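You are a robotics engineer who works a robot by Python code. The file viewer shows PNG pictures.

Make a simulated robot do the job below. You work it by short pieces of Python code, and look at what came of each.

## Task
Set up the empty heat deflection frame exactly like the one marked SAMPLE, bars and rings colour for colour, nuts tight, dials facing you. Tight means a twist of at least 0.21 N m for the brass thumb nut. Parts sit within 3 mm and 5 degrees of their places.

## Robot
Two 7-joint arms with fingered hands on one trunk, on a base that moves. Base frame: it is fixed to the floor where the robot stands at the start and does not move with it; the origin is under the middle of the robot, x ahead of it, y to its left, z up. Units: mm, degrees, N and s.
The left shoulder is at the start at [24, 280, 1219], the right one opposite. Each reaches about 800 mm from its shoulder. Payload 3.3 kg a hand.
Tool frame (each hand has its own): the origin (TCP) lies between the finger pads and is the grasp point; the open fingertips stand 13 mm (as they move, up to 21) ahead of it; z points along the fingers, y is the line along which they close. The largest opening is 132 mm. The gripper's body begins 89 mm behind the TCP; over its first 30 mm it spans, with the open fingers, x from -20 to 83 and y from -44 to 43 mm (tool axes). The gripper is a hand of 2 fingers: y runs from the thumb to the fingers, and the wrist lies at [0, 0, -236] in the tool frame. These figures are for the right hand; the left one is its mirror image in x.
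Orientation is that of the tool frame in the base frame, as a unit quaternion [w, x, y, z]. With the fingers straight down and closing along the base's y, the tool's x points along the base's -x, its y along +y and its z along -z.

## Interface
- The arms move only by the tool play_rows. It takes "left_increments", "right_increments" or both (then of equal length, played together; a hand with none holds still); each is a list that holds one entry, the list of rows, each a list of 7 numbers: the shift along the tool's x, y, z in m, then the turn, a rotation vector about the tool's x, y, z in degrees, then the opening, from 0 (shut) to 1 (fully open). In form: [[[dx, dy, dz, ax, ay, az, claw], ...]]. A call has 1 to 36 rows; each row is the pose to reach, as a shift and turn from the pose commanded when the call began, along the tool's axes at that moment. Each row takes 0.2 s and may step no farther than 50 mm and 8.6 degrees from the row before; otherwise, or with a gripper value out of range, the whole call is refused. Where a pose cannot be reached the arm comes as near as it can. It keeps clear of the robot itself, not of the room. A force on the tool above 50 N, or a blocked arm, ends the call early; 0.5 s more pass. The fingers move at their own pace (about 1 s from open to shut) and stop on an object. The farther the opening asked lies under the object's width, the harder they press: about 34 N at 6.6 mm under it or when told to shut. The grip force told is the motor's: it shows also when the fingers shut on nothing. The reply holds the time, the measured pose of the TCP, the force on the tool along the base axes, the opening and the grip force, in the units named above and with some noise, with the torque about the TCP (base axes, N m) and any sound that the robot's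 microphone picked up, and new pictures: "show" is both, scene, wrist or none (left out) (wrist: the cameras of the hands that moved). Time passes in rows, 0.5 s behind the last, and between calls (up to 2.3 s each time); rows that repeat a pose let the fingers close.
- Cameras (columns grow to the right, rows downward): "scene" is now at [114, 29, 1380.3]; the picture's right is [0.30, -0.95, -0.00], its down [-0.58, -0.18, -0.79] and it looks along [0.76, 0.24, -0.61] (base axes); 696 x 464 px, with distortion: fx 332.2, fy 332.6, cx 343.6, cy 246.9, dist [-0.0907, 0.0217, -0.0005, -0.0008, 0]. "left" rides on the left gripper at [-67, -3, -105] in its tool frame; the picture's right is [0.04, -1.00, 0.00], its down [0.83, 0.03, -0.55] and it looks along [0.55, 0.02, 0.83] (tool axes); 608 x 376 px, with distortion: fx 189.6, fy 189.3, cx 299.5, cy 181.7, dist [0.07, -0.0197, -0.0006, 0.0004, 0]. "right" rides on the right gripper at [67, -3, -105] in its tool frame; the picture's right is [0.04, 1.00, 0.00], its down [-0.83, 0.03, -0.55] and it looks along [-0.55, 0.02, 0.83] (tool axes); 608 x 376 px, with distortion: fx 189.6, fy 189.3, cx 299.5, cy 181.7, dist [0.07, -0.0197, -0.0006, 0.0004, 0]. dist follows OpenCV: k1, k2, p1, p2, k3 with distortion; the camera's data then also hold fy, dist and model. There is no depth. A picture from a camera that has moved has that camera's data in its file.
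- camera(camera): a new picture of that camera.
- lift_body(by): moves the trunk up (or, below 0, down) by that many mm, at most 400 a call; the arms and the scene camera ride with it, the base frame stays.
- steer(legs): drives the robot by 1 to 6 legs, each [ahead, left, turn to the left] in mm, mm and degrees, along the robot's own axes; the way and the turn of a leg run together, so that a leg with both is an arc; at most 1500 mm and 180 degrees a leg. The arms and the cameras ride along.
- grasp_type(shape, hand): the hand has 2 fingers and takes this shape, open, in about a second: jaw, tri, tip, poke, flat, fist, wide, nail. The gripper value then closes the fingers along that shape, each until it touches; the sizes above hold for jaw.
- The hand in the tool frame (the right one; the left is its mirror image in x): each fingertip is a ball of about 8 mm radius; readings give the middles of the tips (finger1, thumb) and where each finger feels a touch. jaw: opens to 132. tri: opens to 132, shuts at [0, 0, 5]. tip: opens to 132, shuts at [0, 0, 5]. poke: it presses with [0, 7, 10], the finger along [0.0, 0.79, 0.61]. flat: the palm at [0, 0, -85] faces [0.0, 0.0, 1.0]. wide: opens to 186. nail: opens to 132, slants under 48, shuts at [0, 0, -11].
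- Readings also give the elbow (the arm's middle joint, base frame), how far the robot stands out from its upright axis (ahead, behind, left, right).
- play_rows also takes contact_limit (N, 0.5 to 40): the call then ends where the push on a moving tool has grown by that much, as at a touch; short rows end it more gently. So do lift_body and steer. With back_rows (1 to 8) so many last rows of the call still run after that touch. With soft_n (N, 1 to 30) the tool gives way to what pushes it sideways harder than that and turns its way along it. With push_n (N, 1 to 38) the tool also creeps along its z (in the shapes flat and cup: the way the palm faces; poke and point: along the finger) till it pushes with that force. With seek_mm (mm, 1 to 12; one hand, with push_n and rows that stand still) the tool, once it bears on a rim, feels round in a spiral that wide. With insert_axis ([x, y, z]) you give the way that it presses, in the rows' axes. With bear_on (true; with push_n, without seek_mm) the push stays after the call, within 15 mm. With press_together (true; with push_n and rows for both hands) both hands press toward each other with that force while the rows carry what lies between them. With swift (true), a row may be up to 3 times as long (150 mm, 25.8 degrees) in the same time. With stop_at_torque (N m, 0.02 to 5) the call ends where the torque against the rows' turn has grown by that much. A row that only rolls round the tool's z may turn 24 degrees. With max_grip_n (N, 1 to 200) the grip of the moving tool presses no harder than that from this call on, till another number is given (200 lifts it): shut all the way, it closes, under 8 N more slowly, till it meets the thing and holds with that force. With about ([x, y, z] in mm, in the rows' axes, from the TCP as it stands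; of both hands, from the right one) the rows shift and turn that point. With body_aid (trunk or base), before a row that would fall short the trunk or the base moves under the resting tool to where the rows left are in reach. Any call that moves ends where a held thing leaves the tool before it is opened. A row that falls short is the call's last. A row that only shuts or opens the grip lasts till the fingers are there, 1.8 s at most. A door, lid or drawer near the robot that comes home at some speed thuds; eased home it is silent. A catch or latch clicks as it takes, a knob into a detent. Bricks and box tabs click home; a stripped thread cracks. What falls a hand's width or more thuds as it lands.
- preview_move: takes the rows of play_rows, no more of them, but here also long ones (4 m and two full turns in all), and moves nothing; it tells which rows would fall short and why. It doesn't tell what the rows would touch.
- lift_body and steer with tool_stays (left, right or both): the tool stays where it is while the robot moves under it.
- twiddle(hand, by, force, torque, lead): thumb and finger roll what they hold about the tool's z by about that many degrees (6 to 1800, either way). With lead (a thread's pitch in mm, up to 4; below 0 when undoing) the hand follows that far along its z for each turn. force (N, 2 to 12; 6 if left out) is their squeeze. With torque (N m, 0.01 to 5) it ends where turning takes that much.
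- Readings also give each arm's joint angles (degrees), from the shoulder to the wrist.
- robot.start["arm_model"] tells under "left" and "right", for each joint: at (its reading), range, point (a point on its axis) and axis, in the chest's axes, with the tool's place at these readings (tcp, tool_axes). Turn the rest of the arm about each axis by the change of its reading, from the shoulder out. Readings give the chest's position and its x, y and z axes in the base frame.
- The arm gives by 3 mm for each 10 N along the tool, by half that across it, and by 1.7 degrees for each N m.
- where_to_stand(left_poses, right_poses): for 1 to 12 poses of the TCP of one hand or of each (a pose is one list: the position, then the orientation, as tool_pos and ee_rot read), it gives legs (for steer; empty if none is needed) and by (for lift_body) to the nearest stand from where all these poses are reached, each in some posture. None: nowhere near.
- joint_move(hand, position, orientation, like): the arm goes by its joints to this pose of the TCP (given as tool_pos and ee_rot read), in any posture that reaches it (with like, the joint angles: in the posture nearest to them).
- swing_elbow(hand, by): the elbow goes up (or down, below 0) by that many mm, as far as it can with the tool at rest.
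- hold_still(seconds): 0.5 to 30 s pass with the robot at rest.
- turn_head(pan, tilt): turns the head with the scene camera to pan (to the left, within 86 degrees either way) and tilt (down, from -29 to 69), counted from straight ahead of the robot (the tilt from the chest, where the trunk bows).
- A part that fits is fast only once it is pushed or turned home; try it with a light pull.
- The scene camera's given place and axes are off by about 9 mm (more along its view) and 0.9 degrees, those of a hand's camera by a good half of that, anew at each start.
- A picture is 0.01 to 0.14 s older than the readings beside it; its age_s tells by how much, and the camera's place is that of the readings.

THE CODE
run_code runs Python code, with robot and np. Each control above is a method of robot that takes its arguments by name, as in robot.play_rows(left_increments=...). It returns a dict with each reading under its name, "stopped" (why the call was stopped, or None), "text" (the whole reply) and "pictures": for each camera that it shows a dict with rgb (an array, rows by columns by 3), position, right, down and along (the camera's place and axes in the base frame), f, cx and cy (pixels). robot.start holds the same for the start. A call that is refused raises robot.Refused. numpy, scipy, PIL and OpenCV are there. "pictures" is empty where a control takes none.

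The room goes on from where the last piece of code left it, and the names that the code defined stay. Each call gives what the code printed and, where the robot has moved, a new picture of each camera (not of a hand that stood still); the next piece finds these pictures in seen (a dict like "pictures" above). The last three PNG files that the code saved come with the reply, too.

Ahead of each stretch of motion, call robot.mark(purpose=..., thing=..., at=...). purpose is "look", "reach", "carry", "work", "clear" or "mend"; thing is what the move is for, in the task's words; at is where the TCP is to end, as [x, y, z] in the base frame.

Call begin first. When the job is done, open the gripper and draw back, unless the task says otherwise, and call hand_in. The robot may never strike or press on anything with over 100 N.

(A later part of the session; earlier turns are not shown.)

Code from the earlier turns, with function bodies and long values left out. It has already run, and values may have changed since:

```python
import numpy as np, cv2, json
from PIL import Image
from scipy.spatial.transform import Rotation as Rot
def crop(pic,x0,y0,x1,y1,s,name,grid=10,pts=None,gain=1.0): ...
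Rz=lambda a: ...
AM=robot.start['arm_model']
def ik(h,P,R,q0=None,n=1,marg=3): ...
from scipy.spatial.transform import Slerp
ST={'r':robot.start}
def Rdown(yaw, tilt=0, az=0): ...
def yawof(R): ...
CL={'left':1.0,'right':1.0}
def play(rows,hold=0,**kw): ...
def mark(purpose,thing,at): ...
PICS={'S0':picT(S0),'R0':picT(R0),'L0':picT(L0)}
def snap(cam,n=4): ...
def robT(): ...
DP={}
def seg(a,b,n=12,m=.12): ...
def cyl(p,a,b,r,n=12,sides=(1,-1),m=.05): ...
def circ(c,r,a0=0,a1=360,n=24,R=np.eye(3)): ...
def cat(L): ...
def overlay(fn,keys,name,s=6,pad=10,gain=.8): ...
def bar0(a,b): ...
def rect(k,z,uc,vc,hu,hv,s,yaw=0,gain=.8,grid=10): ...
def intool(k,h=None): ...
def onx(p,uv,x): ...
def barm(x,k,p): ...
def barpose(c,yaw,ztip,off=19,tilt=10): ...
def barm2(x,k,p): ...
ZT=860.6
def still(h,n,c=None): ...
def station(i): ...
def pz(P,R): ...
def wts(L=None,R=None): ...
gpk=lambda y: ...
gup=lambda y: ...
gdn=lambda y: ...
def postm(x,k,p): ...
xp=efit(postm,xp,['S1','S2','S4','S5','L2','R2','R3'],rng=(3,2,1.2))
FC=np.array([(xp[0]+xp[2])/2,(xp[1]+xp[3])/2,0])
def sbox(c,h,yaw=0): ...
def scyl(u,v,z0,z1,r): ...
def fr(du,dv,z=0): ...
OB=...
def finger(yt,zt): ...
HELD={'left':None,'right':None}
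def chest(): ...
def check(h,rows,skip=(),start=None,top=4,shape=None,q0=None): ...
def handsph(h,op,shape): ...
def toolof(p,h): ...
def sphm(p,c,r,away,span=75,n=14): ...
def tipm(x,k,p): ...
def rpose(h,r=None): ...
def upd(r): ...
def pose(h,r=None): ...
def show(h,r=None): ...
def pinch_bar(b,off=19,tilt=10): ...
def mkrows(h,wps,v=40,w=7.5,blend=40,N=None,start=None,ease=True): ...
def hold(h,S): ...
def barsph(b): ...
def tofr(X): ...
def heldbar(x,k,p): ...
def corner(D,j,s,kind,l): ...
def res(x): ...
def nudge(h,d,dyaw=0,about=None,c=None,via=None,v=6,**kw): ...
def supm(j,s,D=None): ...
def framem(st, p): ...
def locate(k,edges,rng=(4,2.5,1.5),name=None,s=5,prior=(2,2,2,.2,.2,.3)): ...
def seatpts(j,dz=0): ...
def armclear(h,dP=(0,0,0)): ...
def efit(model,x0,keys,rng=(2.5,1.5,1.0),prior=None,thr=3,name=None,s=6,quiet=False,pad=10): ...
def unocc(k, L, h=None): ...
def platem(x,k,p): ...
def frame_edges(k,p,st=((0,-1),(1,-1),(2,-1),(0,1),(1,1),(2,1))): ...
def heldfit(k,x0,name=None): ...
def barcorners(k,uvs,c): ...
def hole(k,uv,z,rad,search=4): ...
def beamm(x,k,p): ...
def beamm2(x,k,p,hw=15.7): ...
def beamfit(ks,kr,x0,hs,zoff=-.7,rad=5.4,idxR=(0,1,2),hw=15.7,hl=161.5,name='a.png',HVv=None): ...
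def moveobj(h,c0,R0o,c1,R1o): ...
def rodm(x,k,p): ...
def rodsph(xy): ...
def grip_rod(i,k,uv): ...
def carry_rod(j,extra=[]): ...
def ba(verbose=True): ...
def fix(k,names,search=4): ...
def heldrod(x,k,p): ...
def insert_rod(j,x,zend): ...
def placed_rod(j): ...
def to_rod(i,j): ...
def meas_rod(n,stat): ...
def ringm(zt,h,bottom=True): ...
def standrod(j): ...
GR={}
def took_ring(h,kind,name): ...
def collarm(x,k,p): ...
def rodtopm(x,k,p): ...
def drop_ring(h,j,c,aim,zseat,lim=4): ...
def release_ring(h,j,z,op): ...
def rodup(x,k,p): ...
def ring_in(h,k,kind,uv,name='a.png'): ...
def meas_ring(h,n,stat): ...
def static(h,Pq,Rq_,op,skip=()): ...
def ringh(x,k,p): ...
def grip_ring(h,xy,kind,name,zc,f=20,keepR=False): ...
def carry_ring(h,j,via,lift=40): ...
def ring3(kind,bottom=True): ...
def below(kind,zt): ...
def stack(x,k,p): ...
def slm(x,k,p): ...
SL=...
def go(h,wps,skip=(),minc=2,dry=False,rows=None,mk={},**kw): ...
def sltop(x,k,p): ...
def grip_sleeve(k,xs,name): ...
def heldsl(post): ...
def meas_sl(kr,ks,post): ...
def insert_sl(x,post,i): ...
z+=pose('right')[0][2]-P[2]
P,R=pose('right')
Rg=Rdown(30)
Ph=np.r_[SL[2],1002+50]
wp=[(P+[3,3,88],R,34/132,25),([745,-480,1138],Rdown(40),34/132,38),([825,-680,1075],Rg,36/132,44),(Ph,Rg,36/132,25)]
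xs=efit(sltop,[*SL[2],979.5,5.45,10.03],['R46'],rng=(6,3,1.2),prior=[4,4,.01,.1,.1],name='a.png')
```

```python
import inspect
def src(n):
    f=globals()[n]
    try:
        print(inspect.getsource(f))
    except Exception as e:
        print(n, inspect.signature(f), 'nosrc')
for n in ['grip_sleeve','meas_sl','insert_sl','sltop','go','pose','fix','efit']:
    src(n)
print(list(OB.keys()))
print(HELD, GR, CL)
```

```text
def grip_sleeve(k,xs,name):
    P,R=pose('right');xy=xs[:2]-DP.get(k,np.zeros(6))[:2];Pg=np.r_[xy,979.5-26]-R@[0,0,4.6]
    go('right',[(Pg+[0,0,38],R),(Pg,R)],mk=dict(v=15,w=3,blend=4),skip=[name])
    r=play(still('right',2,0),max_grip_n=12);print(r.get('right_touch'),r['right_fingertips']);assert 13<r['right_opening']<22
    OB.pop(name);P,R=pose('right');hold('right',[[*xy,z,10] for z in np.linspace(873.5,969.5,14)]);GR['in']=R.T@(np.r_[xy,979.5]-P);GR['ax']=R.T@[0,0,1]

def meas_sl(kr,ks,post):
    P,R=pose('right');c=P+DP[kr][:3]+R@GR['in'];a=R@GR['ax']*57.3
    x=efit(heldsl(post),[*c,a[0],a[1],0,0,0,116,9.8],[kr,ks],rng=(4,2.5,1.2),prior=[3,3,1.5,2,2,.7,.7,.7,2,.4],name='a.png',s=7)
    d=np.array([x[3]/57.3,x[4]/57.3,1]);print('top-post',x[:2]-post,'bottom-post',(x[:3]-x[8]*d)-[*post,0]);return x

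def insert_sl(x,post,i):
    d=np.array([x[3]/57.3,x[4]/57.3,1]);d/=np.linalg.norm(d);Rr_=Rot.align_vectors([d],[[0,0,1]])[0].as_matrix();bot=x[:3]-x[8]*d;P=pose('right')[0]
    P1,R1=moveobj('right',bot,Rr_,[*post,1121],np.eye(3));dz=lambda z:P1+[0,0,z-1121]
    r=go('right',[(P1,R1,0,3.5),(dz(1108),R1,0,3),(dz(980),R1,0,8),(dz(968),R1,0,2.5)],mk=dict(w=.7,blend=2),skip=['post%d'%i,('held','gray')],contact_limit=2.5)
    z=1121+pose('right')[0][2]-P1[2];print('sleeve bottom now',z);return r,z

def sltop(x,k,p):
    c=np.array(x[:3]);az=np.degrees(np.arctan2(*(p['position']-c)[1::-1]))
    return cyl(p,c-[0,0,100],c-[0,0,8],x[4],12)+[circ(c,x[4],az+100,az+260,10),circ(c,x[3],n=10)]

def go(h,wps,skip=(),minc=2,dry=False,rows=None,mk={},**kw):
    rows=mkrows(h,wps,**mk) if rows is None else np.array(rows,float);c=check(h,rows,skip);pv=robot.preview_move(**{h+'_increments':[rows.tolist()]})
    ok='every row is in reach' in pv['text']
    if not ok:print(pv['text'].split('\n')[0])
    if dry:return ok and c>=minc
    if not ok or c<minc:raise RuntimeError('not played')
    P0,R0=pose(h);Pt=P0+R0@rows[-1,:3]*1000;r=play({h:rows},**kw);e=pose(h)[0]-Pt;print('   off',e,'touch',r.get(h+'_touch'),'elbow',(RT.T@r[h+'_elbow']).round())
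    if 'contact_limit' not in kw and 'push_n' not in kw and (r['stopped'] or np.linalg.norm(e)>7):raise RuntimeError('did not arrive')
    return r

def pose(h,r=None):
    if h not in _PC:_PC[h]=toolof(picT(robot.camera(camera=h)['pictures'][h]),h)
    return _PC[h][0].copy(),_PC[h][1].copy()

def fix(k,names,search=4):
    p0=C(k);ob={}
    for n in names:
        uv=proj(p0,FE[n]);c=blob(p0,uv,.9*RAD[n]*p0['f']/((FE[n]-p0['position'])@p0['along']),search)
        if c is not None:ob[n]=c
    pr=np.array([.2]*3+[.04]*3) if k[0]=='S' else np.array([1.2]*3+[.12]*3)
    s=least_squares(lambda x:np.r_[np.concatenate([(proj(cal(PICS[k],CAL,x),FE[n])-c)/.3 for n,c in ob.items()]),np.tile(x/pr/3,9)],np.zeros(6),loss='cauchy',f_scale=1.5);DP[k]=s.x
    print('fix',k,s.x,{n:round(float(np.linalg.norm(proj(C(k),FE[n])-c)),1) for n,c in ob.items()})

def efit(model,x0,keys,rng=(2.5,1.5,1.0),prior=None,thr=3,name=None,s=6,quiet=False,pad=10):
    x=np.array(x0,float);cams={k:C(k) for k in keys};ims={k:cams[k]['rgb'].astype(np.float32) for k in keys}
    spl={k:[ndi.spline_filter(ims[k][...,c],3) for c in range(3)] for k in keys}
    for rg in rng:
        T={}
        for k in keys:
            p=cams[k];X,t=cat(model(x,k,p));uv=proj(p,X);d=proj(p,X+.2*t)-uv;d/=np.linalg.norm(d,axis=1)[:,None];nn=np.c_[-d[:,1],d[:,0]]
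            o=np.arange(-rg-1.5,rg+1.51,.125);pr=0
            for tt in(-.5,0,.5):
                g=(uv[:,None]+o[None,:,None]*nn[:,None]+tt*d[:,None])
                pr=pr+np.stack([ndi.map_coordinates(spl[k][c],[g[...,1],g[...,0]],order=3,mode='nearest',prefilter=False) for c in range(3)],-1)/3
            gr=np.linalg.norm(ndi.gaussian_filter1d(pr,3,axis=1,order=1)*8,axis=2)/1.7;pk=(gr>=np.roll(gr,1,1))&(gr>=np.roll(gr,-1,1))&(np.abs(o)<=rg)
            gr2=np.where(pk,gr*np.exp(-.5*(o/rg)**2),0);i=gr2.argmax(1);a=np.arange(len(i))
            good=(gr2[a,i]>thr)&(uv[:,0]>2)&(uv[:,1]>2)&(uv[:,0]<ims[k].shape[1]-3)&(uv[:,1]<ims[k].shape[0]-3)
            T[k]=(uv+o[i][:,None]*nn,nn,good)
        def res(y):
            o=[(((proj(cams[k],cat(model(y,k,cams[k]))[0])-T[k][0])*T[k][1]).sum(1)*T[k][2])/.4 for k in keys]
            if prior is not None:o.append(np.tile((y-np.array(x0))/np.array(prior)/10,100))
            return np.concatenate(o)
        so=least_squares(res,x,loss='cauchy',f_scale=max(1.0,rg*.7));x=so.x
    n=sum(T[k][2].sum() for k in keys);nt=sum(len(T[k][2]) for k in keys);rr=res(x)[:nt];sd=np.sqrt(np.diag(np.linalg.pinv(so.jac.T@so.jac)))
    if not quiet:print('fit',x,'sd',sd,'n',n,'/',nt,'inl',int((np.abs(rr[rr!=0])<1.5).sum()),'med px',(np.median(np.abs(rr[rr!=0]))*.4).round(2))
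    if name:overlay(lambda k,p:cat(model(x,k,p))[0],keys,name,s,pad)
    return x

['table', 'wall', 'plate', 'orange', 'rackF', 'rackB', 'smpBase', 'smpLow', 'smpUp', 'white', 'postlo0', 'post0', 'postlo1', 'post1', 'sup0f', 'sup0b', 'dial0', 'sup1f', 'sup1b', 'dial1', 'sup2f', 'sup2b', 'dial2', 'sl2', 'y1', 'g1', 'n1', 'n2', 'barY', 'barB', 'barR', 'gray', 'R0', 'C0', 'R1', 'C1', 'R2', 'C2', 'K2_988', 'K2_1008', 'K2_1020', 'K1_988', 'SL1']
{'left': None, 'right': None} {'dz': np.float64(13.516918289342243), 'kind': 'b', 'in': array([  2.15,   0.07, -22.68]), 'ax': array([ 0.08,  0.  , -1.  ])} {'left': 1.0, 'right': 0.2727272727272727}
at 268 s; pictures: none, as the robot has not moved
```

```python
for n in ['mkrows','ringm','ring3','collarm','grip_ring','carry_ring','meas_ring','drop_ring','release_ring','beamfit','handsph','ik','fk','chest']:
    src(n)
S=snap('scene');Image.fromarray(cv2.resize(S['rgb'],None,fx=2,fy=2,interpolation=cv2.INTER_CUBIC)).save('s.png')
Rr=snap('right');Image.fromarray(cv2.resize(Rr['rgb'],None,fx=2,fy=2,interpolation=cv2.INTER_CUBIC)).save('r.png')
show('right');print(xs)
```

```text
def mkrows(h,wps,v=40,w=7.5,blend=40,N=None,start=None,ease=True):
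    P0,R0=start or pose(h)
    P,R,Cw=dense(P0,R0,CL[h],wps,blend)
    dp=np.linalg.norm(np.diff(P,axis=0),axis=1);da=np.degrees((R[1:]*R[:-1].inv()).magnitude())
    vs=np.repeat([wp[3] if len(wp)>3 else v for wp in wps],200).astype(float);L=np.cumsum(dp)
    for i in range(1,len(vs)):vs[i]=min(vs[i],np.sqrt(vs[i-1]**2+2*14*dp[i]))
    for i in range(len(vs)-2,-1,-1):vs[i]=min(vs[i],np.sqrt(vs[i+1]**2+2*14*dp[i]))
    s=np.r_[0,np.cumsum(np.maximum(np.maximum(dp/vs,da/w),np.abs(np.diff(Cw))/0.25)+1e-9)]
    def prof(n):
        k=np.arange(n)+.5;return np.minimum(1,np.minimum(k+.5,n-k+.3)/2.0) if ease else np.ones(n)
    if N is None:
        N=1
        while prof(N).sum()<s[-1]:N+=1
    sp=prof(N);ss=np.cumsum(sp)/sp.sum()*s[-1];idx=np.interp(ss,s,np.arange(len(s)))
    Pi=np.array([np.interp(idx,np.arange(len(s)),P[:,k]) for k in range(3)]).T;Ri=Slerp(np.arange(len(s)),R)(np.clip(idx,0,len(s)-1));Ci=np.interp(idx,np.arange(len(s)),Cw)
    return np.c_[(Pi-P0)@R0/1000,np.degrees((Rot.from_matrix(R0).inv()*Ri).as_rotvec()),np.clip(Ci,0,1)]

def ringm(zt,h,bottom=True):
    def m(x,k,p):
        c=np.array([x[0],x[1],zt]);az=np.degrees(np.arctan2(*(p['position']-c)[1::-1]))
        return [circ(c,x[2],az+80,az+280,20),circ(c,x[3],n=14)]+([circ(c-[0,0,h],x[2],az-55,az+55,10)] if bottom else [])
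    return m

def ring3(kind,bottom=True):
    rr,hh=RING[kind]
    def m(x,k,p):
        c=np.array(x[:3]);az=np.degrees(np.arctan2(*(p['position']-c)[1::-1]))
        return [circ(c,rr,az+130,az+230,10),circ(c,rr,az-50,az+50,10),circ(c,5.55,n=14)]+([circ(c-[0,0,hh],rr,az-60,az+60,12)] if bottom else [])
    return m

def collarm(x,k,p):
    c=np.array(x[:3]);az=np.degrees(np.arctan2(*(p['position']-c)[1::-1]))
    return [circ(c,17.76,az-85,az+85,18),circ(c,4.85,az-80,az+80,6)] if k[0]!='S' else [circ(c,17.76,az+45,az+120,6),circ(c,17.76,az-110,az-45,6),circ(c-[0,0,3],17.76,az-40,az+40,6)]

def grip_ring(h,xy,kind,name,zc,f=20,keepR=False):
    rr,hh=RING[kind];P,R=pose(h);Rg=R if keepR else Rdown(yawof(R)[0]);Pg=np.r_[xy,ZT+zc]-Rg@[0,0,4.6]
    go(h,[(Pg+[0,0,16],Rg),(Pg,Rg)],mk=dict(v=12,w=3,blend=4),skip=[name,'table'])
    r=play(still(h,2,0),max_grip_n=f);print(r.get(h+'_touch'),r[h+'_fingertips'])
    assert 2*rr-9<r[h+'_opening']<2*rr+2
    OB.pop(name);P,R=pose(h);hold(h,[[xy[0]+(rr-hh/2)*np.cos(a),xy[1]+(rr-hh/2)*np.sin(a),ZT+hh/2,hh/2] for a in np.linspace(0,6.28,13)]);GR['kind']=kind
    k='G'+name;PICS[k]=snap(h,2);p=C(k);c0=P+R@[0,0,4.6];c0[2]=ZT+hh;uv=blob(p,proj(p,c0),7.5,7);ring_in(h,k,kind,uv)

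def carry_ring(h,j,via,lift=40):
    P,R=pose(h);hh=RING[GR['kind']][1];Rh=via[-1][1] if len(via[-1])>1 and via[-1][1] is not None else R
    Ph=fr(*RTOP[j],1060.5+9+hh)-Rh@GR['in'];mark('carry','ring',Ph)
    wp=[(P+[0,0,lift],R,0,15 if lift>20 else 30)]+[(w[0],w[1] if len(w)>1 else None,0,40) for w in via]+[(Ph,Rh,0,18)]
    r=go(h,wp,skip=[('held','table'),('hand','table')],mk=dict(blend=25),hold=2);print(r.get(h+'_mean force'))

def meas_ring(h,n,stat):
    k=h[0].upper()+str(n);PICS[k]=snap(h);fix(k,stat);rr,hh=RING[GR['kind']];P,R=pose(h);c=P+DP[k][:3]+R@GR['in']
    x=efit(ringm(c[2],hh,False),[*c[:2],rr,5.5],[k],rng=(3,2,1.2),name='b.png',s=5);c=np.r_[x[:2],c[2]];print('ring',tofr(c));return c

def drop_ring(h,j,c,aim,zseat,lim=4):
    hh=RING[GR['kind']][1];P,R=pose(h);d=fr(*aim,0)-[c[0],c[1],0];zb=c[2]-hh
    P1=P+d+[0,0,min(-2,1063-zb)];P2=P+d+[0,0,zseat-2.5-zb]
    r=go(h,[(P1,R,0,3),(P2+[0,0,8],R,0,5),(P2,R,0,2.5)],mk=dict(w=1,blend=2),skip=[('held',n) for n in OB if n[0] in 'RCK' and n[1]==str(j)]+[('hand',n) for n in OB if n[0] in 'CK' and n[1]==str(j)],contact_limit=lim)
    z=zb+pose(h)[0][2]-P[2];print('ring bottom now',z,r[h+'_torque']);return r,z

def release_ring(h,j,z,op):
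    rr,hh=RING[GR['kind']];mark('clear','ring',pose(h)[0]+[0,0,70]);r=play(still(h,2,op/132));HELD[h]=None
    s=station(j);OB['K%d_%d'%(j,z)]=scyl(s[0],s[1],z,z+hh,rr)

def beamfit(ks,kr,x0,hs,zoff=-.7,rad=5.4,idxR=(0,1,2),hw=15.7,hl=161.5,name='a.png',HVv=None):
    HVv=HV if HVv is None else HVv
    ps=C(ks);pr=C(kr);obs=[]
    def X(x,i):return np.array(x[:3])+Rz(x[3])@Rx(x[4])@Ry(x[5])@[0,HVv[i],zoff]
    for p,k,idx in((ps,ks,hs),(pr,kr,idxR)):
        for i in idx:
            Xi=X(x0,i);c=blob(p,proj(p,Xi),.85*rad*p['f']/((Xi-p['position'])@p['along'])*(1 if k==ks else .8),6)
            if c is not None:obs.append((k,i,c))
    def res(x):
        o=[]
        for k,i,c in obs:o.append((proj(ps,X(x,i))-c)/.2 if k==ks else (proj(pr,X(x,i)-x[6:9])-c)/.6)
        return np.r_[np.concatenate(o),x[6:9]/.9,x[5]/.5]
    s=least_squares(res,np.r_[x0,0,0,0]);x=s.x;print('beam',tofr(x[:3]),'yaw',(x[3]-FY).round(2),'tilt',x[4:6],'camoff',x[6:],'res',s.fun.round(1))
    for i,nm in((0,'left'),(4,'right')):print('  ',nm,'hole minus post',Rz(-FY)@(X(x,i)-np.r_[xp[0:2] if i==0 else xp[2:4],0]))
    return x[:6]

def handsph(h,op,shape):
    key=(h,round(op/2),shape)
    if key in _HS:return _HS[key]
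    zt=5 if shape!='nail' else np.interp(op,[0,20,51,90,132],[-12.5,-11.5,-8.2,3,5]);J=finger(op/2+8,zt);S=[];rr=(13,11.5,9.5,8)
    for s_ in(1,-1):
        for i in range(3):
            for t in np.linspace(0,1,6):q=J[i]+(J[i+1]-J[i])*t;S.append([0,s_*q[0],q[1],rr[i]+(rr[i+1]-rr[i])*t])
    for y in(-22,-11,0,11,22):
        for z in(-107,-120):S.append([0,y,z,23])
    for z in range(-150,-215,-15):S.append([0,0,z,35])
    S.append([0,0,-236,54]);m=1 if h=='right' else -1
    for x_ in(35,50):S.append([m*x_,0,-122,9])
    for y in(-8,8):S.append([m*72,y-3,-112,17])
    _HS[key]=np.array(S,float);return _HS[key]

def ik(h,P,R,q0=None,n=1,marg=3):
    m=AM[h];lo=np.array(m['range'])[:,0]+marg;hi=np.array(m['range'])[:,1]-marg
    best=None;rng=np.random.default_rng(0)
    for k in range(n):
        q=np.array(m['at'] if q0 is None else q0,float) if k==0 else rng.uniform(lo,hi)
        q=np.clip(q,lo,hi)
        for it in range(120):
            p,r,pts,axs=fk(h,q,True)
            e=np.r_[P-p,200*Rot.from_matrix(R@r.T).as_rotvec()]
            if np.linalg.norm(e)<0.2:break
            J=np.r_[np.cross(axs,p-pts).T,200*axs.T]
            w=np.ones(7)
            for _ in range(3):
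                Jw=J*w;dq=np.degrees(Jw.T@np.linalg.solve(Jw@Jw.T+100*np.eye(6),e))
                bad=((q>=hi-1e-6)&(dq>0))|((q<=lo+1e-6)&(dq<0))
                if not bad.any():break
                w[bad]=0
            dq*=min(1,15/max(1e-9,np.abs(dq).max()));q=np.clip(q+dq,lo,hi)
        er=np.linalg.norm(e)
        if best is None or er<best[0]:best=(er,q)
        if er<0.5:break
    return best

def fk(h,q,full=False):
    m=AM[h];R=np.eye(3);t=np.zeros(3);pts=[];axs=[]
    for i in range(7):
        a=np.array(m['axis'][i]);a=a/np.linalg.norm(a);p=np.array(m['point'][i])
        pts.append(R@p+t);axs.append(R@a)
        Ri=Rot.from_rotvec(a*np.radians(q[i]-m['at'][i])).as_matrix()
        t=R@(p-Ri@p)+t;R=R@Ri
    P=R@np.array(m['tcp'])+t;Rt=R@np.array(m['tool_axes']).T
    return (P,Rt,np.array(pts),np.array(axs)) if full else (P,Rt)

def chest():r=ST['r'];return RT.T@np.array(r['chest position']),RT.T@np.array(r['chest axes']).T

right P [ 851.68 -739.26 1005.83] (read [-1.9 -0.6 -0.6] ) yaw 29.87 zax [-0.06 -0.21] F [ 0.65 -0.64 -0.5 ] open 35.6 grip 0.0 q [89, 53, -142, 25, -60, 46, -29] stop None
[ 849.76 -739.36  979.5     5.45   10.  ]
at 268 s; pictures: s.png, r.png
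```

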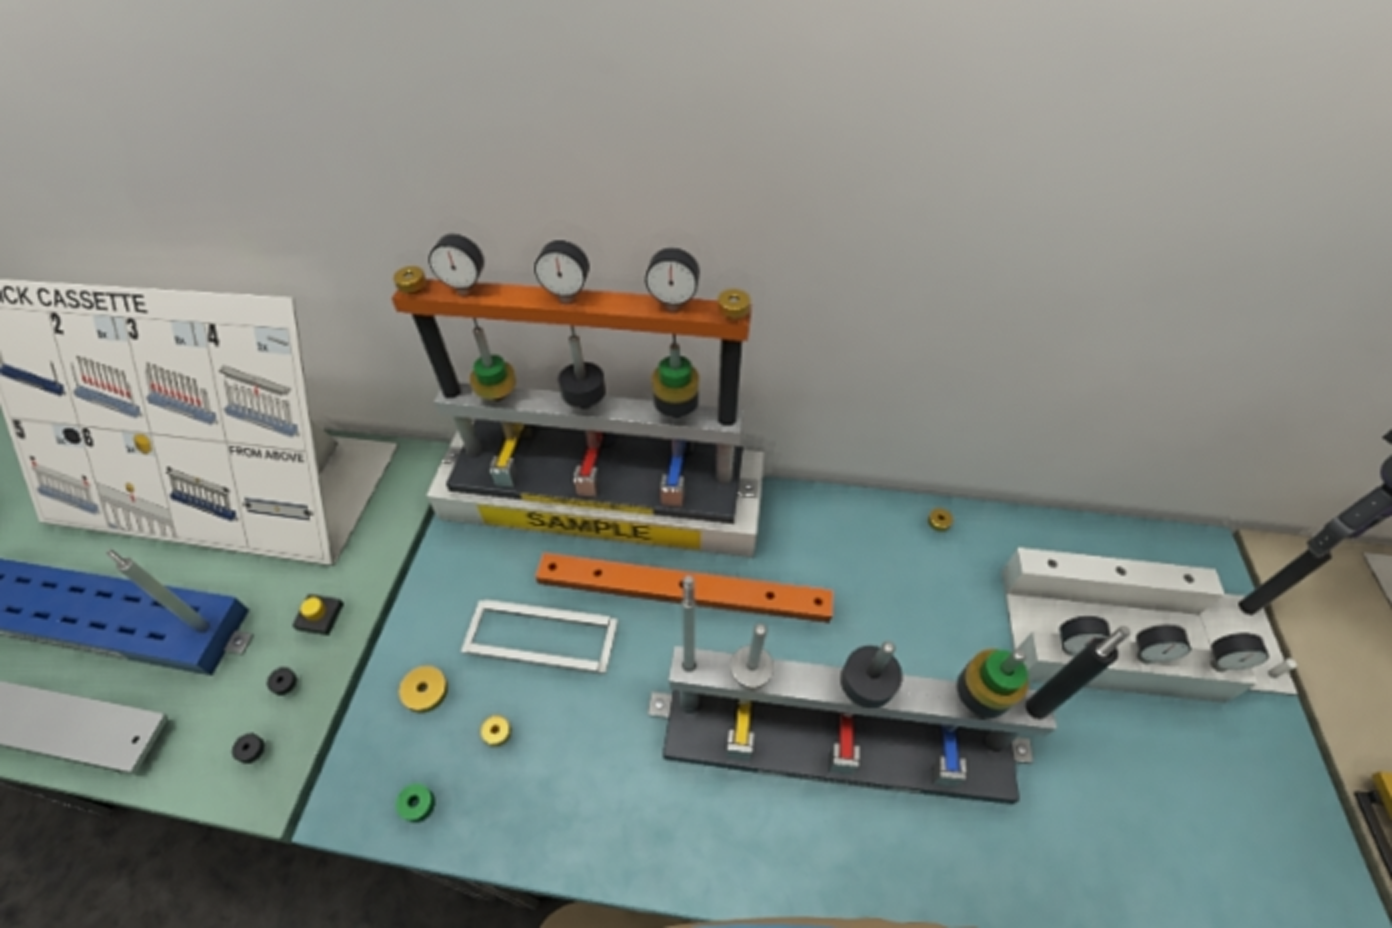

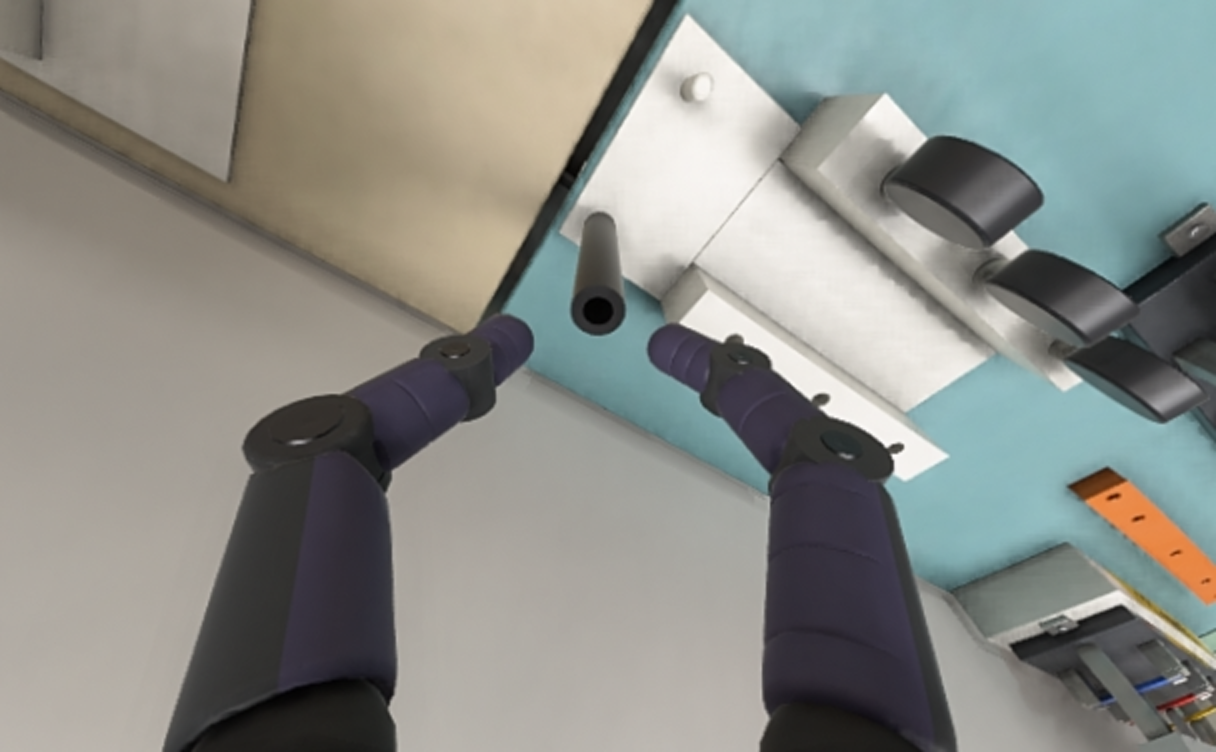

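```python
P,R=pose('right');Pg=np.r_[xs[:2],979.5-26]-R@[0,0,4.6]
ok=go('right',[(Pg+[0,0,38],R),(Pg,R)],mk=dict(v=15,w=3,blend=4),skip=['sl2'],dry=True);print(ok)
if ok:
    mark('reach','sleeve',Pg);grip_sleeve('R46',xs,'sl2');print(GR)
    P,R=pose('right');Rh=Rdown(30);Ph=np.r_[xp[:2],1116+10+116]-Rh@GR['in'];print(Ph)
```

```text
clear: hand/rackB 51@5, hand/wall 63@1, hand/dial2 67@5, arm/wall 68@1 | rows 5 ik 0.1 q [78, 50, -144, 20, -46, 51, -18]
True
clear: hand/rackB 51@5, hand/wall 63@1, hand/dial2 67@5, arm/wall 68@1 | rows 5 ik 0.1 q [78, 50, -144, 20, -46, 51, -18]
right P [ 849.22 -740.34  956.87] (read [-0.6 -0.6 -0.4] ) yaw 29.81 zax [-0.16 -0.31] F [ 0.15 -0.62 -1.  ] open 35.6 grip 0.0 q [78, 51, -142, 21, -47, 50, -20] stop None
   off [-0.55 -1.   -1.23] touch None elbow [ 673. -592. 1304.]
right P [ 849.41 -740.42  956.82] (read [-0.6 -0.7 -0.3] ) yaw 29.8 zax [-0.1  -0.32] F [ 0.09  0.44 -1.1 ] open 15.5 grip 11.9 q [78, 51, -142, 21, -47, 50, -20] stop None
[[1.7, 9.7, 4.6], [-0.5, -8.4, 3.5]] [[0.1, 15.3, 5.5], [-0.1, -14.8, 4.7]]
{'dz': np.float64(13.516918289342243), 'kind': 'b', 'in': array([ -0.74,   0.66, -22.68]), 'ax': array([ 0., -0., -1.])}
[ 671.51 -125.01 1219.32]
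at 271 s; pictures: scene, right
```

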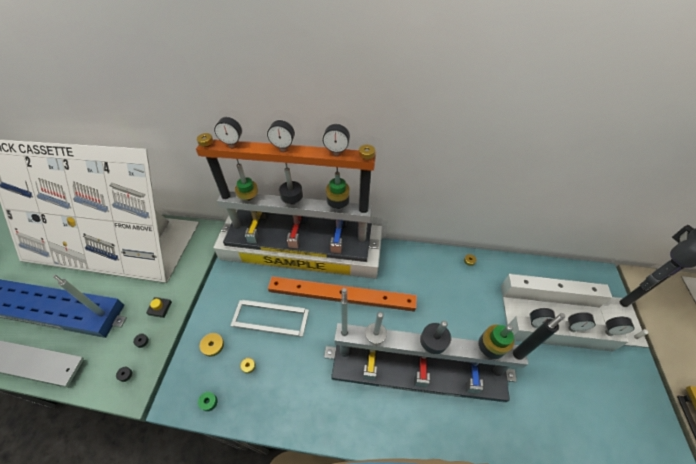

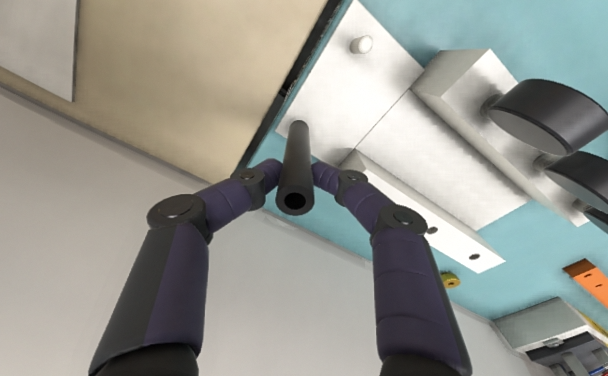

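```python
P,R=pose('right')
for yw in (30,45):
    Rh=Rdown(yw);Ph=np.r_[xp[:2],1116+10+116]-Rh@GR['in']
    wp=[(P+[0,0,42],R,0,9),(P+[0,0,62],R,0,20),(np.array([805,-660,1105.]),R,0,40),(np.array([770,-420,1170.]),Rdown(30+(yw-30)*.5),0,45),(np.array([720,-220,1224.]),Rh,0,45),(Ph,Rh,0,20)]
    print(yw,go('right',wp,skip=[('held','table'),('held','white')],mk=dict(blend=30),dry=True))
```

```text
clear: held/post0 11@27, held/dial2 53@10, held/rackB 54@8, hand/rackB 59@1 | rows 27 ik 0.2 q [128, -2, -103, 93, -73, 37, 82]
30 True
clear: held/post0 11@27, held/dial2 53@10, held/rackB 54@8, hand/rackB 59@1 | rows 27 ik 0.2 q [129, -2, -104, 94, -72, 37, 67]
45 True
at 271 s; pictures: scene
```

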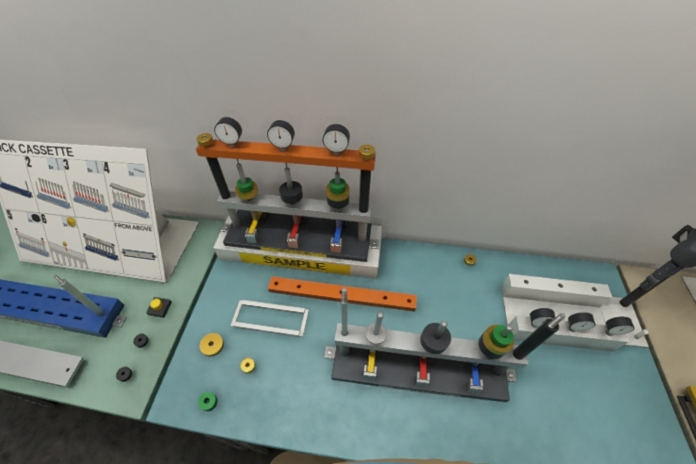

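```python
yw=36;Rh=Rdown(yw);Ph=np.r_[xp[:2],1116+10+116]-Rh@GR['in']
wp=[(P+[0,0,42],R,0,9),(P+[0,0,62],R,0,20),(np.array([805,-660,1105.]),R,0,40),(np.array([770,-420,1170.]),Rdown(30+(yw-30)*.5),0,45),(np.array([720,-220,1224.]),Rh,0,45),(Ph,Rh,0,20)]
ok=go('right',wp+[(Ph-[0,0,160],Rh,0,50)],skip=[('held','table'),('held','white'),'post0',('held','gray'),('held','postlo0')],mk=dict(blend=30),dry=True);print(ok)
if ok:
    mark('carry','sleeve',Ph);r=go('right',wp,skip=[('held','table'),('held','white')],mk=dict(blend=30),hold=2)
    PICS['R47']=snap('right');PICS['S47']=snap('scene')
    fix('R47',['O1','O2','O3','O4','O5','y1','g1','n1','n2']);fix('S47',['O1','O2','O3','O4','O5','y1','g1','n1','n2'])
    x=meas_sl('R47','S47',xp[:2])
```

```text
clear: hand/R0 21@31, held/C0 24@31, held/R0 37@31, held/dial2 53@10 | rows 31 ik 0.2 q [108, -5, -114, 96, -63, 15, 81]
True
clear: held/post0 11@27, held/dial2 53@10, held/rackB 54@8, hand/rackB 59@1 | rows 27 ik 0.2 q [128, -2, -103, 94, -72, 37, 76]
right P [ 667.61 -125.59 1218.51] (read [-1.2 -1.  -0.3] ) yaw 36.14 zax [-0.15  0.03] F [-0.04  0.92  0.4 ] open 15.4 grip 12.0 q [131, -1, -105, 98, -68, 38, 80] stop None
   off [-4.   -0.55 -0.81] touch [[0.2, 9.3, 5.3], [-0.1, -9.2, 4.8]] elbow [ 644. -346. 1550.]
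fix R47 [-0.45  0.54  0.82  0.   -0.02  0.03] {'O3': 0.2, 'O4': 0.2, 'O5': 0.1, 'y1': 0.1, 'g1': 0.2, 'n1': 0.1, 'n2': 0.2}
fix S47 [-0.01 -0.02  0.01 -0.01 -0.    0.  ] {'O1': 0.1, 'O2': 0.1, 'O3': 2.1, 'O4': 0.3, 'O5': 0.1, 'y1': 0.1, 'g1': 0.3, 'n1': 0.0, 'n2': 0.2}
fit [ 667.58 -125.7  1243.29    0.37    0.12   -0.48   -0.47   -0.23  113.25    9.67] sd [0.47 0.3  0.69 0.23 0.17 0.33 0.2  0.61 1.07 0.09] n 96 / 96 inl 90 med px 0.12
top-post [-4.24 -1.63] bottom-post [  -4.98   -1.87 1130.04]
at 277 s; pictures: scene, right, a.png
```

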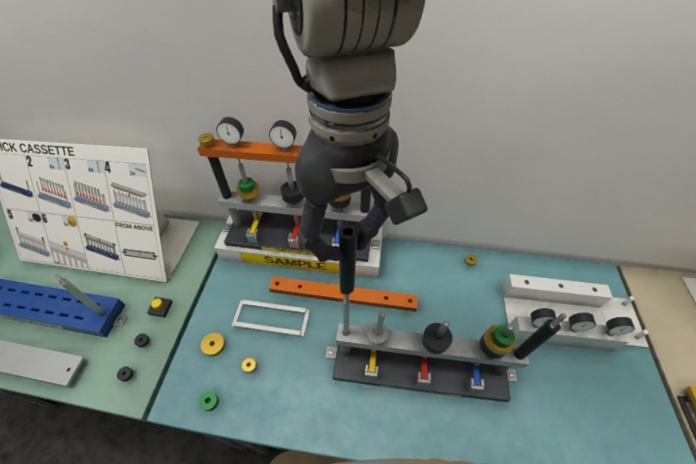

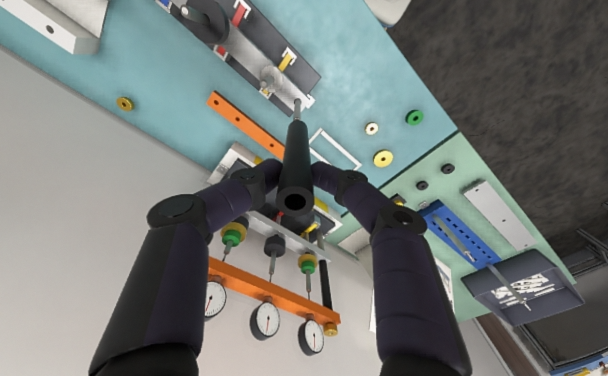

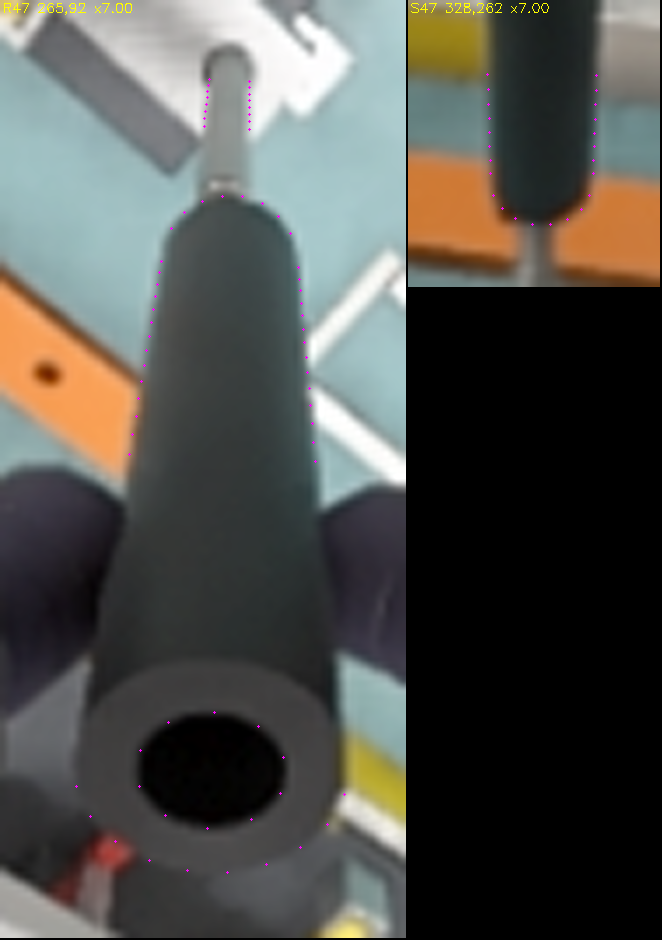

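```python
def insert_sl(x,post,i,lim=4):
    d=np.array([x[3]/57.3,x[4]/57.3,1]);d/=np.linalg.norm(d);Rr_=Rot.align_vectors([d],[[0,0,1]])[0].as_matrix();bot=x[:3]-x[8]*d;P=pose('right')[0]
    P1,R1=moveobj('right',bot,Rr_,[*post,1121],np.eye(3));dz=lambda z:P1+[0,0,z-1121]
    mark('carry','sleeve',dz(971))
    r=go('right',[(P1,R1,0,3.0),(dz(1108),R1,0,3),(dz(980),R1,0,8),(dz(968),R1,0,2.5)],mk=dict(w=.7,blend=2),skip=['post%d'%i,('held','gray'),('held','postlo%d'%i)],contact_limit=lim)
    z=1121+pose('right')[0][2]-P1[2];print('sleeve bottom now',z);return r,z
r,z=insert_sl(x,xp[:2],0)
```

```text
clear: hand/R0 21@30, held/C0 26@30, held/R0 38@28, hand/C0 60@30 | rows 30 ik 0.2 q [110, -6, -117, 97, -59, 16, 82]
right P [ 673.08 -125.39 1175.63] (read [-1.7  0.6 -1.7] ) yaw 36.15 zax [0.32 0.02] F [ 0.85 -0.54  1.2 ] open 15.6 grip 12.2 q [125, -2, -107, 99, -66, 31, 81] stop stopped in row 13 (right hand): the force on the tool changed by as much as was asked; the commanded pose now lies on the row's line, as far along as the tool got
   off [  1.06  -1.49 119.16] touch [[0.5, 10.0, 4.8], [0.2, -9.2, 4.3]] elbow [ 659. -334. 1526.]
sleeve bottom now 1087.1614179602645
at 281 s; pictures: scene, right
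```

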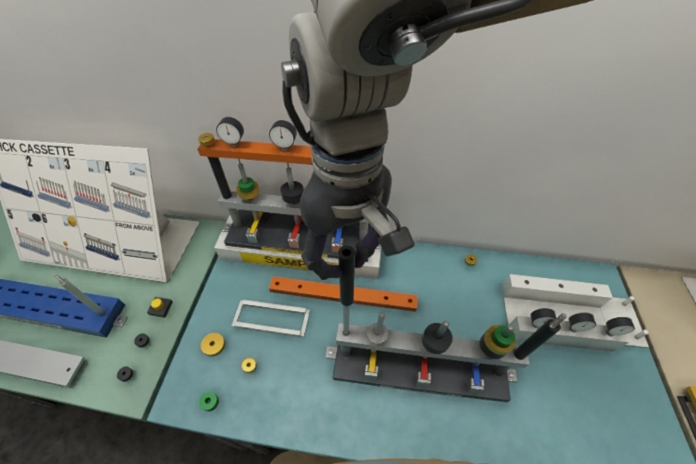

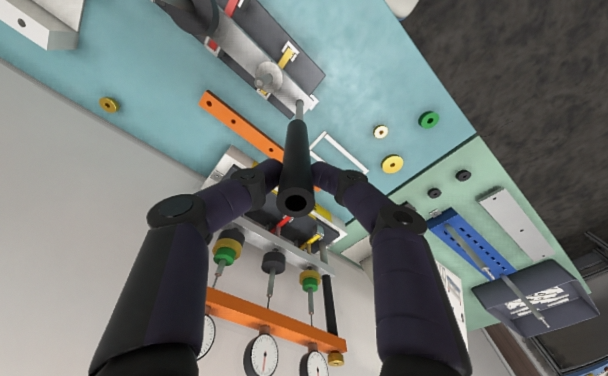

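```python
PICS['R48']=snap('right');PICS['S48']=snap('scene')
fix('R48',['O1','O2','O3','O4','O5','y1','g1','n1','n2']);fix('S48',['O1','O2','O4','O5','y1','g1','n1','n2'])
P,R=pose('right');c=P+DP['R48'][:3]+R@GR['in']
x=efit(heldsl(xp[:2]),[*c,0,0,0,0,0,113.2,9.7],['R48','S48'],rng=(4,2.5,1.2),prior=[3,3,1.5,2,2,.7,.7,.7,.5,.4],name='a.png',s=7)
d=np.array([x[3]/57.3,x[4]/57.3,1]);print('top-post',x[:2]-xp[:2],'bottom-post',(x[:3]-x[8]*d)-[*xp[:2],0]);print(r['text'][:1500])
```

```text
fix R48 [-0.45  1.22 -0.34  0.04  0.01  0.01] {'O3': 0.2, 'O4': 0.2, 'O5': 0.2, 'y1': 0.0, 'g1': 0.1, 'n1': 0.0, 'n2': 0.1}
fix S48 [-0.   -0.03  0.02 -0.01 -0.01 -0.  ] {'O1': 0.1, 'O2': 0.1, 'O4': 0.2, 'O5': 0.1, 'y1': 0.1, 'g1': 0.3, 'n1': 0.1, 'n2': 0.2}
fit [ 673.19 -123.75 1199.38    0.18    0.81   -0.29    0.02   -0.42  113.18    9.72] sd [0.45 0.29 0.62 0.17 0.14 0.29 0.2  0.58 0.47 0.08] n 95 / 96 inl 92 med px 0.09
top-post [1.37 0.31] bottom-post [   1.02   -1.29 1086.2 ]
time: 280.9
left_tool_pos: [273.4, 534.9, 1314.1]
left_ee_rot: [0.002, 0.998, 0.07, -0.001]
left_contact_force: [-0.5, 0.1, 0.4]
left_torque: [0.01, 0.03, 0.01]
left_opening: 131.7
left_finger_force: 0.0
left_shape: jaw
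left_fingertips: [[0.1, 73.9, 4.6], [-0.1, -75.3, 5.1]]
left_joint angles: [163.1, 38.6, -136.6, 110.0, -83.6, 50.4, 5.6]
left_elbow: [79.9, 432.4, 1591.9]
right_tool_pos: [604.8, 317.1, 1173.9]
right_ee_rot: [0.002, -0.604, 0.797, 0.0]
right_contact_force: [1.0, 0.1, 1.2]
right_torque: [-0.03, 0.01, -0.01]
right_opening: 15.6
right_finger_force: 12.2
right_shape: jaw
right_fingertips: [[0.1, 15.3, 5.5], [-0.1, -14.8, 4.7]]
right_touch: [[0.5, 10.0, 4.8], [0.2, -9.2, 4.3]]
right_joint angles: [124.7, -1.7, -106.9, 99.3, -66.4, 30.8, 81.3]
right_elbow: [724.5, 145.5, 1525.6]
right joints allow a turn about the tool's z of: [90.0, -270.0]
trunk travel left (down, up): [-649.0, 111.0]
robot x, y, heading: [373.6, 76.6, 53.4]
stands out: [374.0, 290.0, 524.0, 335.0]
chest position: [373.9, 82.9, 1366.0]
chest axes: [[0.5964, 0.8027, -0.0051], [-0.8027, 0.5964, -0.0014], [0.0019, 0.005, 1.0]]
head pan, tilt: [-8.1, 51.9]
stopped in row 13 (right hand): the force on the tool changed by as much as was asked; the commanded pose now lies on the row's line, as far along as the tool got
at 281 s; pictures: a.png
```

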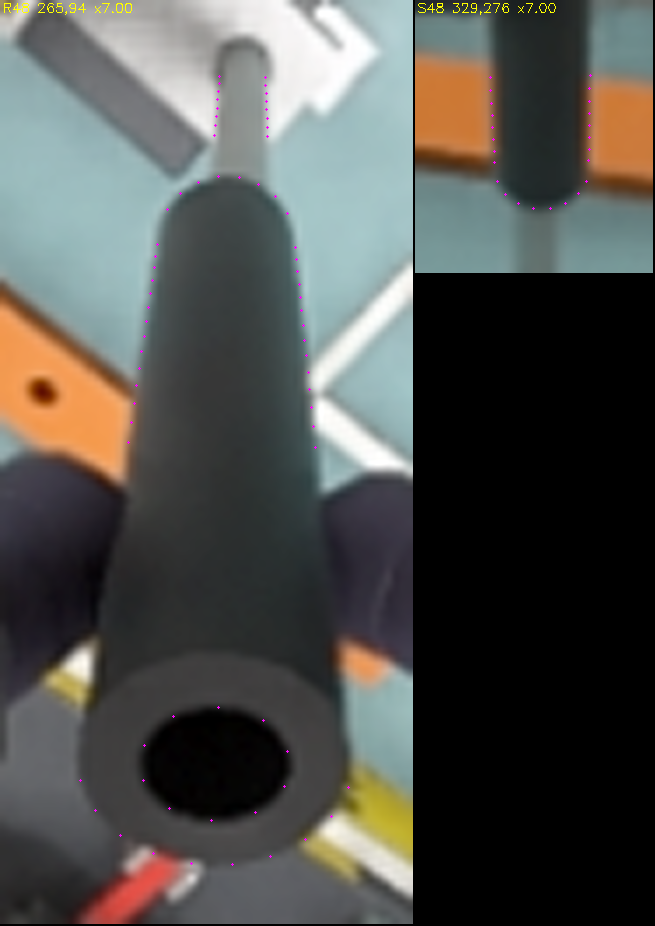

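```python
d/=np.linalg.norm(d);Rr_=Rot.align_vectors([d],[[0,0,1]])[0].as_matrix();bot=x[:3]-x[8]*d
P1,R1=moveobj('right',bot,Rr_,[*xp[:2],bot[2]+.7],np.eye(3));z1=bot[2]+.7;dz=lambda z:P1+[0,0,z-z1]
print(P1-pose('right')[0])
r=go('right',[(P1,R1,0,1.5),(dz(1080),R1,0,2.5),(dz(980),R1,0,8),(dz(968),R1,0,2.5)],mk=dict(w=.5,blend=1),skip=['post0',('held','gray'),('held','postlo0')],contact_limit=4)
z=z1+pose('right')[0][2]-P1[2];print('bottom',z)
```

```text
[-1.3   0.02  0.69]
clear: hand/R0 20@23, held/C0 25@23, held/R0 37@23, hand/C0 61@23 | rows 23 ik 0.1 q [109, -4, -116, 99, -59, 14, 82]
right P [ 672.1  -122.43 1061.33] (read [-0.1 -2.5 -1.1] ) yaw 36.25 zax [0.71 0.77] F [ 0.69 -0.42  1.8 ] open 15.6 grip 12.0 q [110, -4, -116, 100, -60, 14, 83] stop stopped in row 22 (right hand): the force on the tool changed by as much as was asked; the commanded pose now lies on the row's line, as far along as the tool got
   off [0.32 2.94 3.93] touch [[-0.1, 9.9, 4.4], [0.8, -9.0, 3.6]] elbow [ 688. -316. 1452.]
bottom 971.929282627952
at 287 s; pictures: scene, right
```

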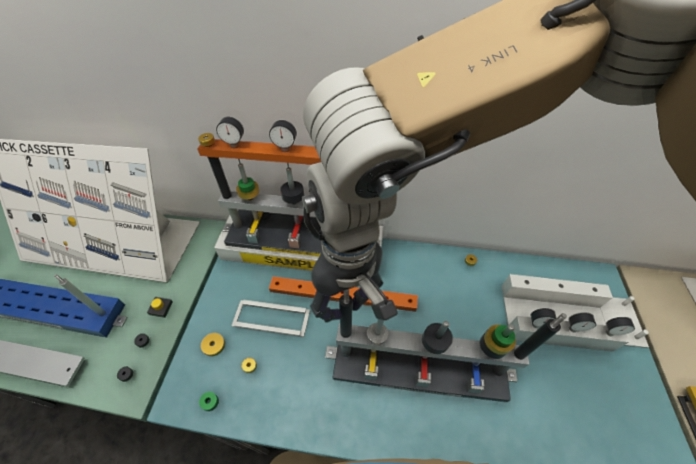

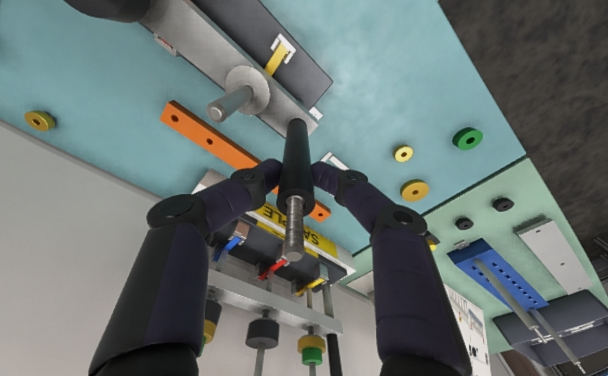

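```python
def mapst(st,P,R):
    u0,v0,h0=robT();Q=Rz(h0-st[2]);return Q@(np.array(P,float)-[st[0],st[1],st[3] if len(st)>3 else 0])+[u0,v0,0],Q@R
def prevAt(st,h,poses,v=120,w=25,full=False):
    wps=[mapst(st,P,R) for P,R in poses];rows=mkrows(h,wps,v=v,w=w,blend=1,N=None,ease=False)
    if len(rows)>36:rows=mkrows(h,wps,v=v,w=w,blend=1,N=36,ease=False)
    t=robot.preview_move(**{h+'_increments':[rows.tolist()]})['text'];return 'OK' if 'every row is in reach' in t else (t if full else t[:260])
def ikAt(st,h,poses,q0=None):
    cp,cR=chest();q=np.array(ST['r'][h+'_joint angles'] if q0 is None else q0,float);o=[];P0,R0=pose(h)
    for P,R in poses:
        P,R=mapst(st,P,R);sl=Slerp([0,1],Rot.from_matrix([R0,R]))
        for t in np.linspace(.2,1,5):e,q=ik(h,cR.T@(P0+(P-P0)*t-cp),cR.T@sl(t).as_matrix(),q,marg=0)
        P0,R0=P,R;o.append((round(e,1),q.round().astype(int).tolist()))
    return o
print(AM['left']['range'],AM['right']['range']);print(robT(),pose('left')[0],yawof(pose('left')[1]))
s0=station(0)
for st in [(341,-171,-10),(341,-171,-18),(341,-210,-12),(341,-240,-8),(341,-260,0)]:
    print(st)
    for yr in (135,):
        print('  rings',yr,prevAt(st,'left',[((655,146,900),Rdown(yr)),((655,146,865),Rdown(yr)),((655,100,1100),Rdown(yr)),((*s0[:2],1090),Rdown(yr)),((*s0[:2],990),Rdown(yr)),((*s0[:2],1120),Rdown(yr)),((548,115,1000),Rdown(yr)),((548,115,865),Rdown(yr))]))
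    for yb in (89,269):
        via=[((600,100,1100),Rdown(200))] if yb>200 else []
        print('  beam',yb,prevAt(st,'left',via+[((804,-100,950),Rdown(yb)),((804,-100,866),Rdown(yb)),((790,-100,1150),Rdown(yb)),((*FC[:2],1150),Rdown(yb)),((*FC[:2],1088),Rdown(yb))]))
```

```text
[[-66.0, 170.0], [-23.0, 147.0], [-147.0, 147.0], [2.0, 144.0], [-84.0, 84.0], [-115.0, 115.0], [-172.0, 172.0]] [[-66.0, 170.0], [-23.0, 147.0], [-147.0, 147.0], [2.0, 144.0], [-84.0, 84.0], [-115.0, 115.0], [-172.0, 172.0]]
(np.float64(340.96621837471884), np.float64(-170.84073848834643), 15.199999999999996) [ 546.27  253.46 1317.79] [149.88   0.19  -0.17]
(341, -171, -10)
  rings 135 left hand would fall short: row 12, 13, 14 (row 12: joint 3, 4 at its end (1 is at the shoulder); short by 30.0 mm and 0.0 degrees; another posture of the arm reaches the last pose; with body_aid the robot looks for a place from which the rows are in reach)
le
  beam 89 left hand would fall short: row 9, 10 (row 9: the arm would meet the other arm; short by 22.0 mm and 0.0 degrees; no clear posture reaches the last pose from here; it does with the base -71.0 mm ahead and -71.0 to the left; it does with the tool turned by [9.0
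  beam 269 left hand would fall short: row 3, 4, 10, 11, 12 (row 3: joint 4 at its end (1 is at the shoulder); short by 74.0 mm and 22.0 degrees; no clear posture reaches the last pose from here; it does with the base -71.0 mm ahead and -71.0 to the left; it does with th
(341, -171, -18)
  rings 135 left hand would fall short: row 6, 7, 8, 13, 14, 15 (row 6: joint 4 at its end (1 is at the shoulder); short by 47.0 mm and 0.0 degrees; another posture of the arm reaches the last pose; with body_aid the robot looks for a place from which the rows are in reac
  beam 89 left hand would fall short: row 9 (row 9: the arm would meet the other arm; short by 37.0 mm and 0.0 degrees; the last pose is in reach with the trunk moved by -300.0 mm; with body_aid the robot looks for a place from which the rows are in reach)
left fingerti
  beam 269 left hand would fall short: row 2, 3, 4, 5, 9, 10, 11, 12 (row 2: joint 1, 3, 4 at its end (1 is at the shoulder); short by 16.0 mm and 5.0 degrees; the last pose is in reach with the trunk moved by -300.0 mm; with body_aid the robot looks for a place from whi
(341, -210, -12)
  rings 135 left hand would fall short: row 12, 13, 14 (row 12: joint 3, 4 at its end (1 is at the shoulder); short by 77.0 mm and 0.0 degrees; another posture of the arm reaches the last pose; with body_aid the robot looks for a place from which the rows are in reach)
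le
  beam 89 left hand would fall short: row 9 (row 9: the arm would meet the other arm; short by 34.0 mm and 0.0 degrees; the last pose is in reach with the trunk moved by -250.0 mm; with body_aid the robot looks for a place from which the rows are in reach)
left fingerti
  beam 269 left hand would fall short: row 3, 4, 10, 11, 12 (row 3: joint 3, 4 at its end (1 is at the shoulder); short by 76.0 mm and 24.0 degrees; the last pose is in reach with the trunk moved by -250.0 mm; with body_aid the robot looks for a place from which the rows
(341, -240, -8)
  rings 135 left hand would fall short: row 12, 13, 14 (row 12: joint 3, 4 at its end (1 is at the shoulder); short by 66.0 mm and 0.0 degrees; another posture of the arm reaches the last pose; with body_aid the robot looks for a place from which the rows are in reach)
le
  beam 89 left hand would fall short: row 9 (row 9: the arm would meet the other arm; short by 25.0 mm and 0.0 degrees; the last pose is in reach with the trunk moved by -200.0 mm; with body_aid the robot looks for a place from which the rows are in reach)
left fingerti
  beam 269 left hand would fall short: row 3, 4, 11, 12 (row 3: joint 3, 4 at its end (1 is at the shoulder); short by 51.0 mm and 16.0 degrees; the last pose is in reach with the trunk moved by -250.0 mm; with body_aid the robot looks for a place from which the rows are
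(341, -260, 0)
  rings 135 OK
  beam 89 left hand would fall short: row 10 (row 10: the arm would meet the other arm; short by 80.0 mm and 0.0 degrees; the last pose is in reach with the trunk moved by -250.0 mm; with body_aid the robot looks for a place from which the rows are in reach)
left finger
  beam 269 left hand would fall short: row 10, 11 (row 10: joint 5, 7 at its end (1 is at the shoulder); short by 30.0 mm and 0.0 degrees; the last pose is in reach with the trunk moved by -250.0 mm; with body_aid the robot looks for a place from which the rows are in re
at 287 s; pictures: scene
```

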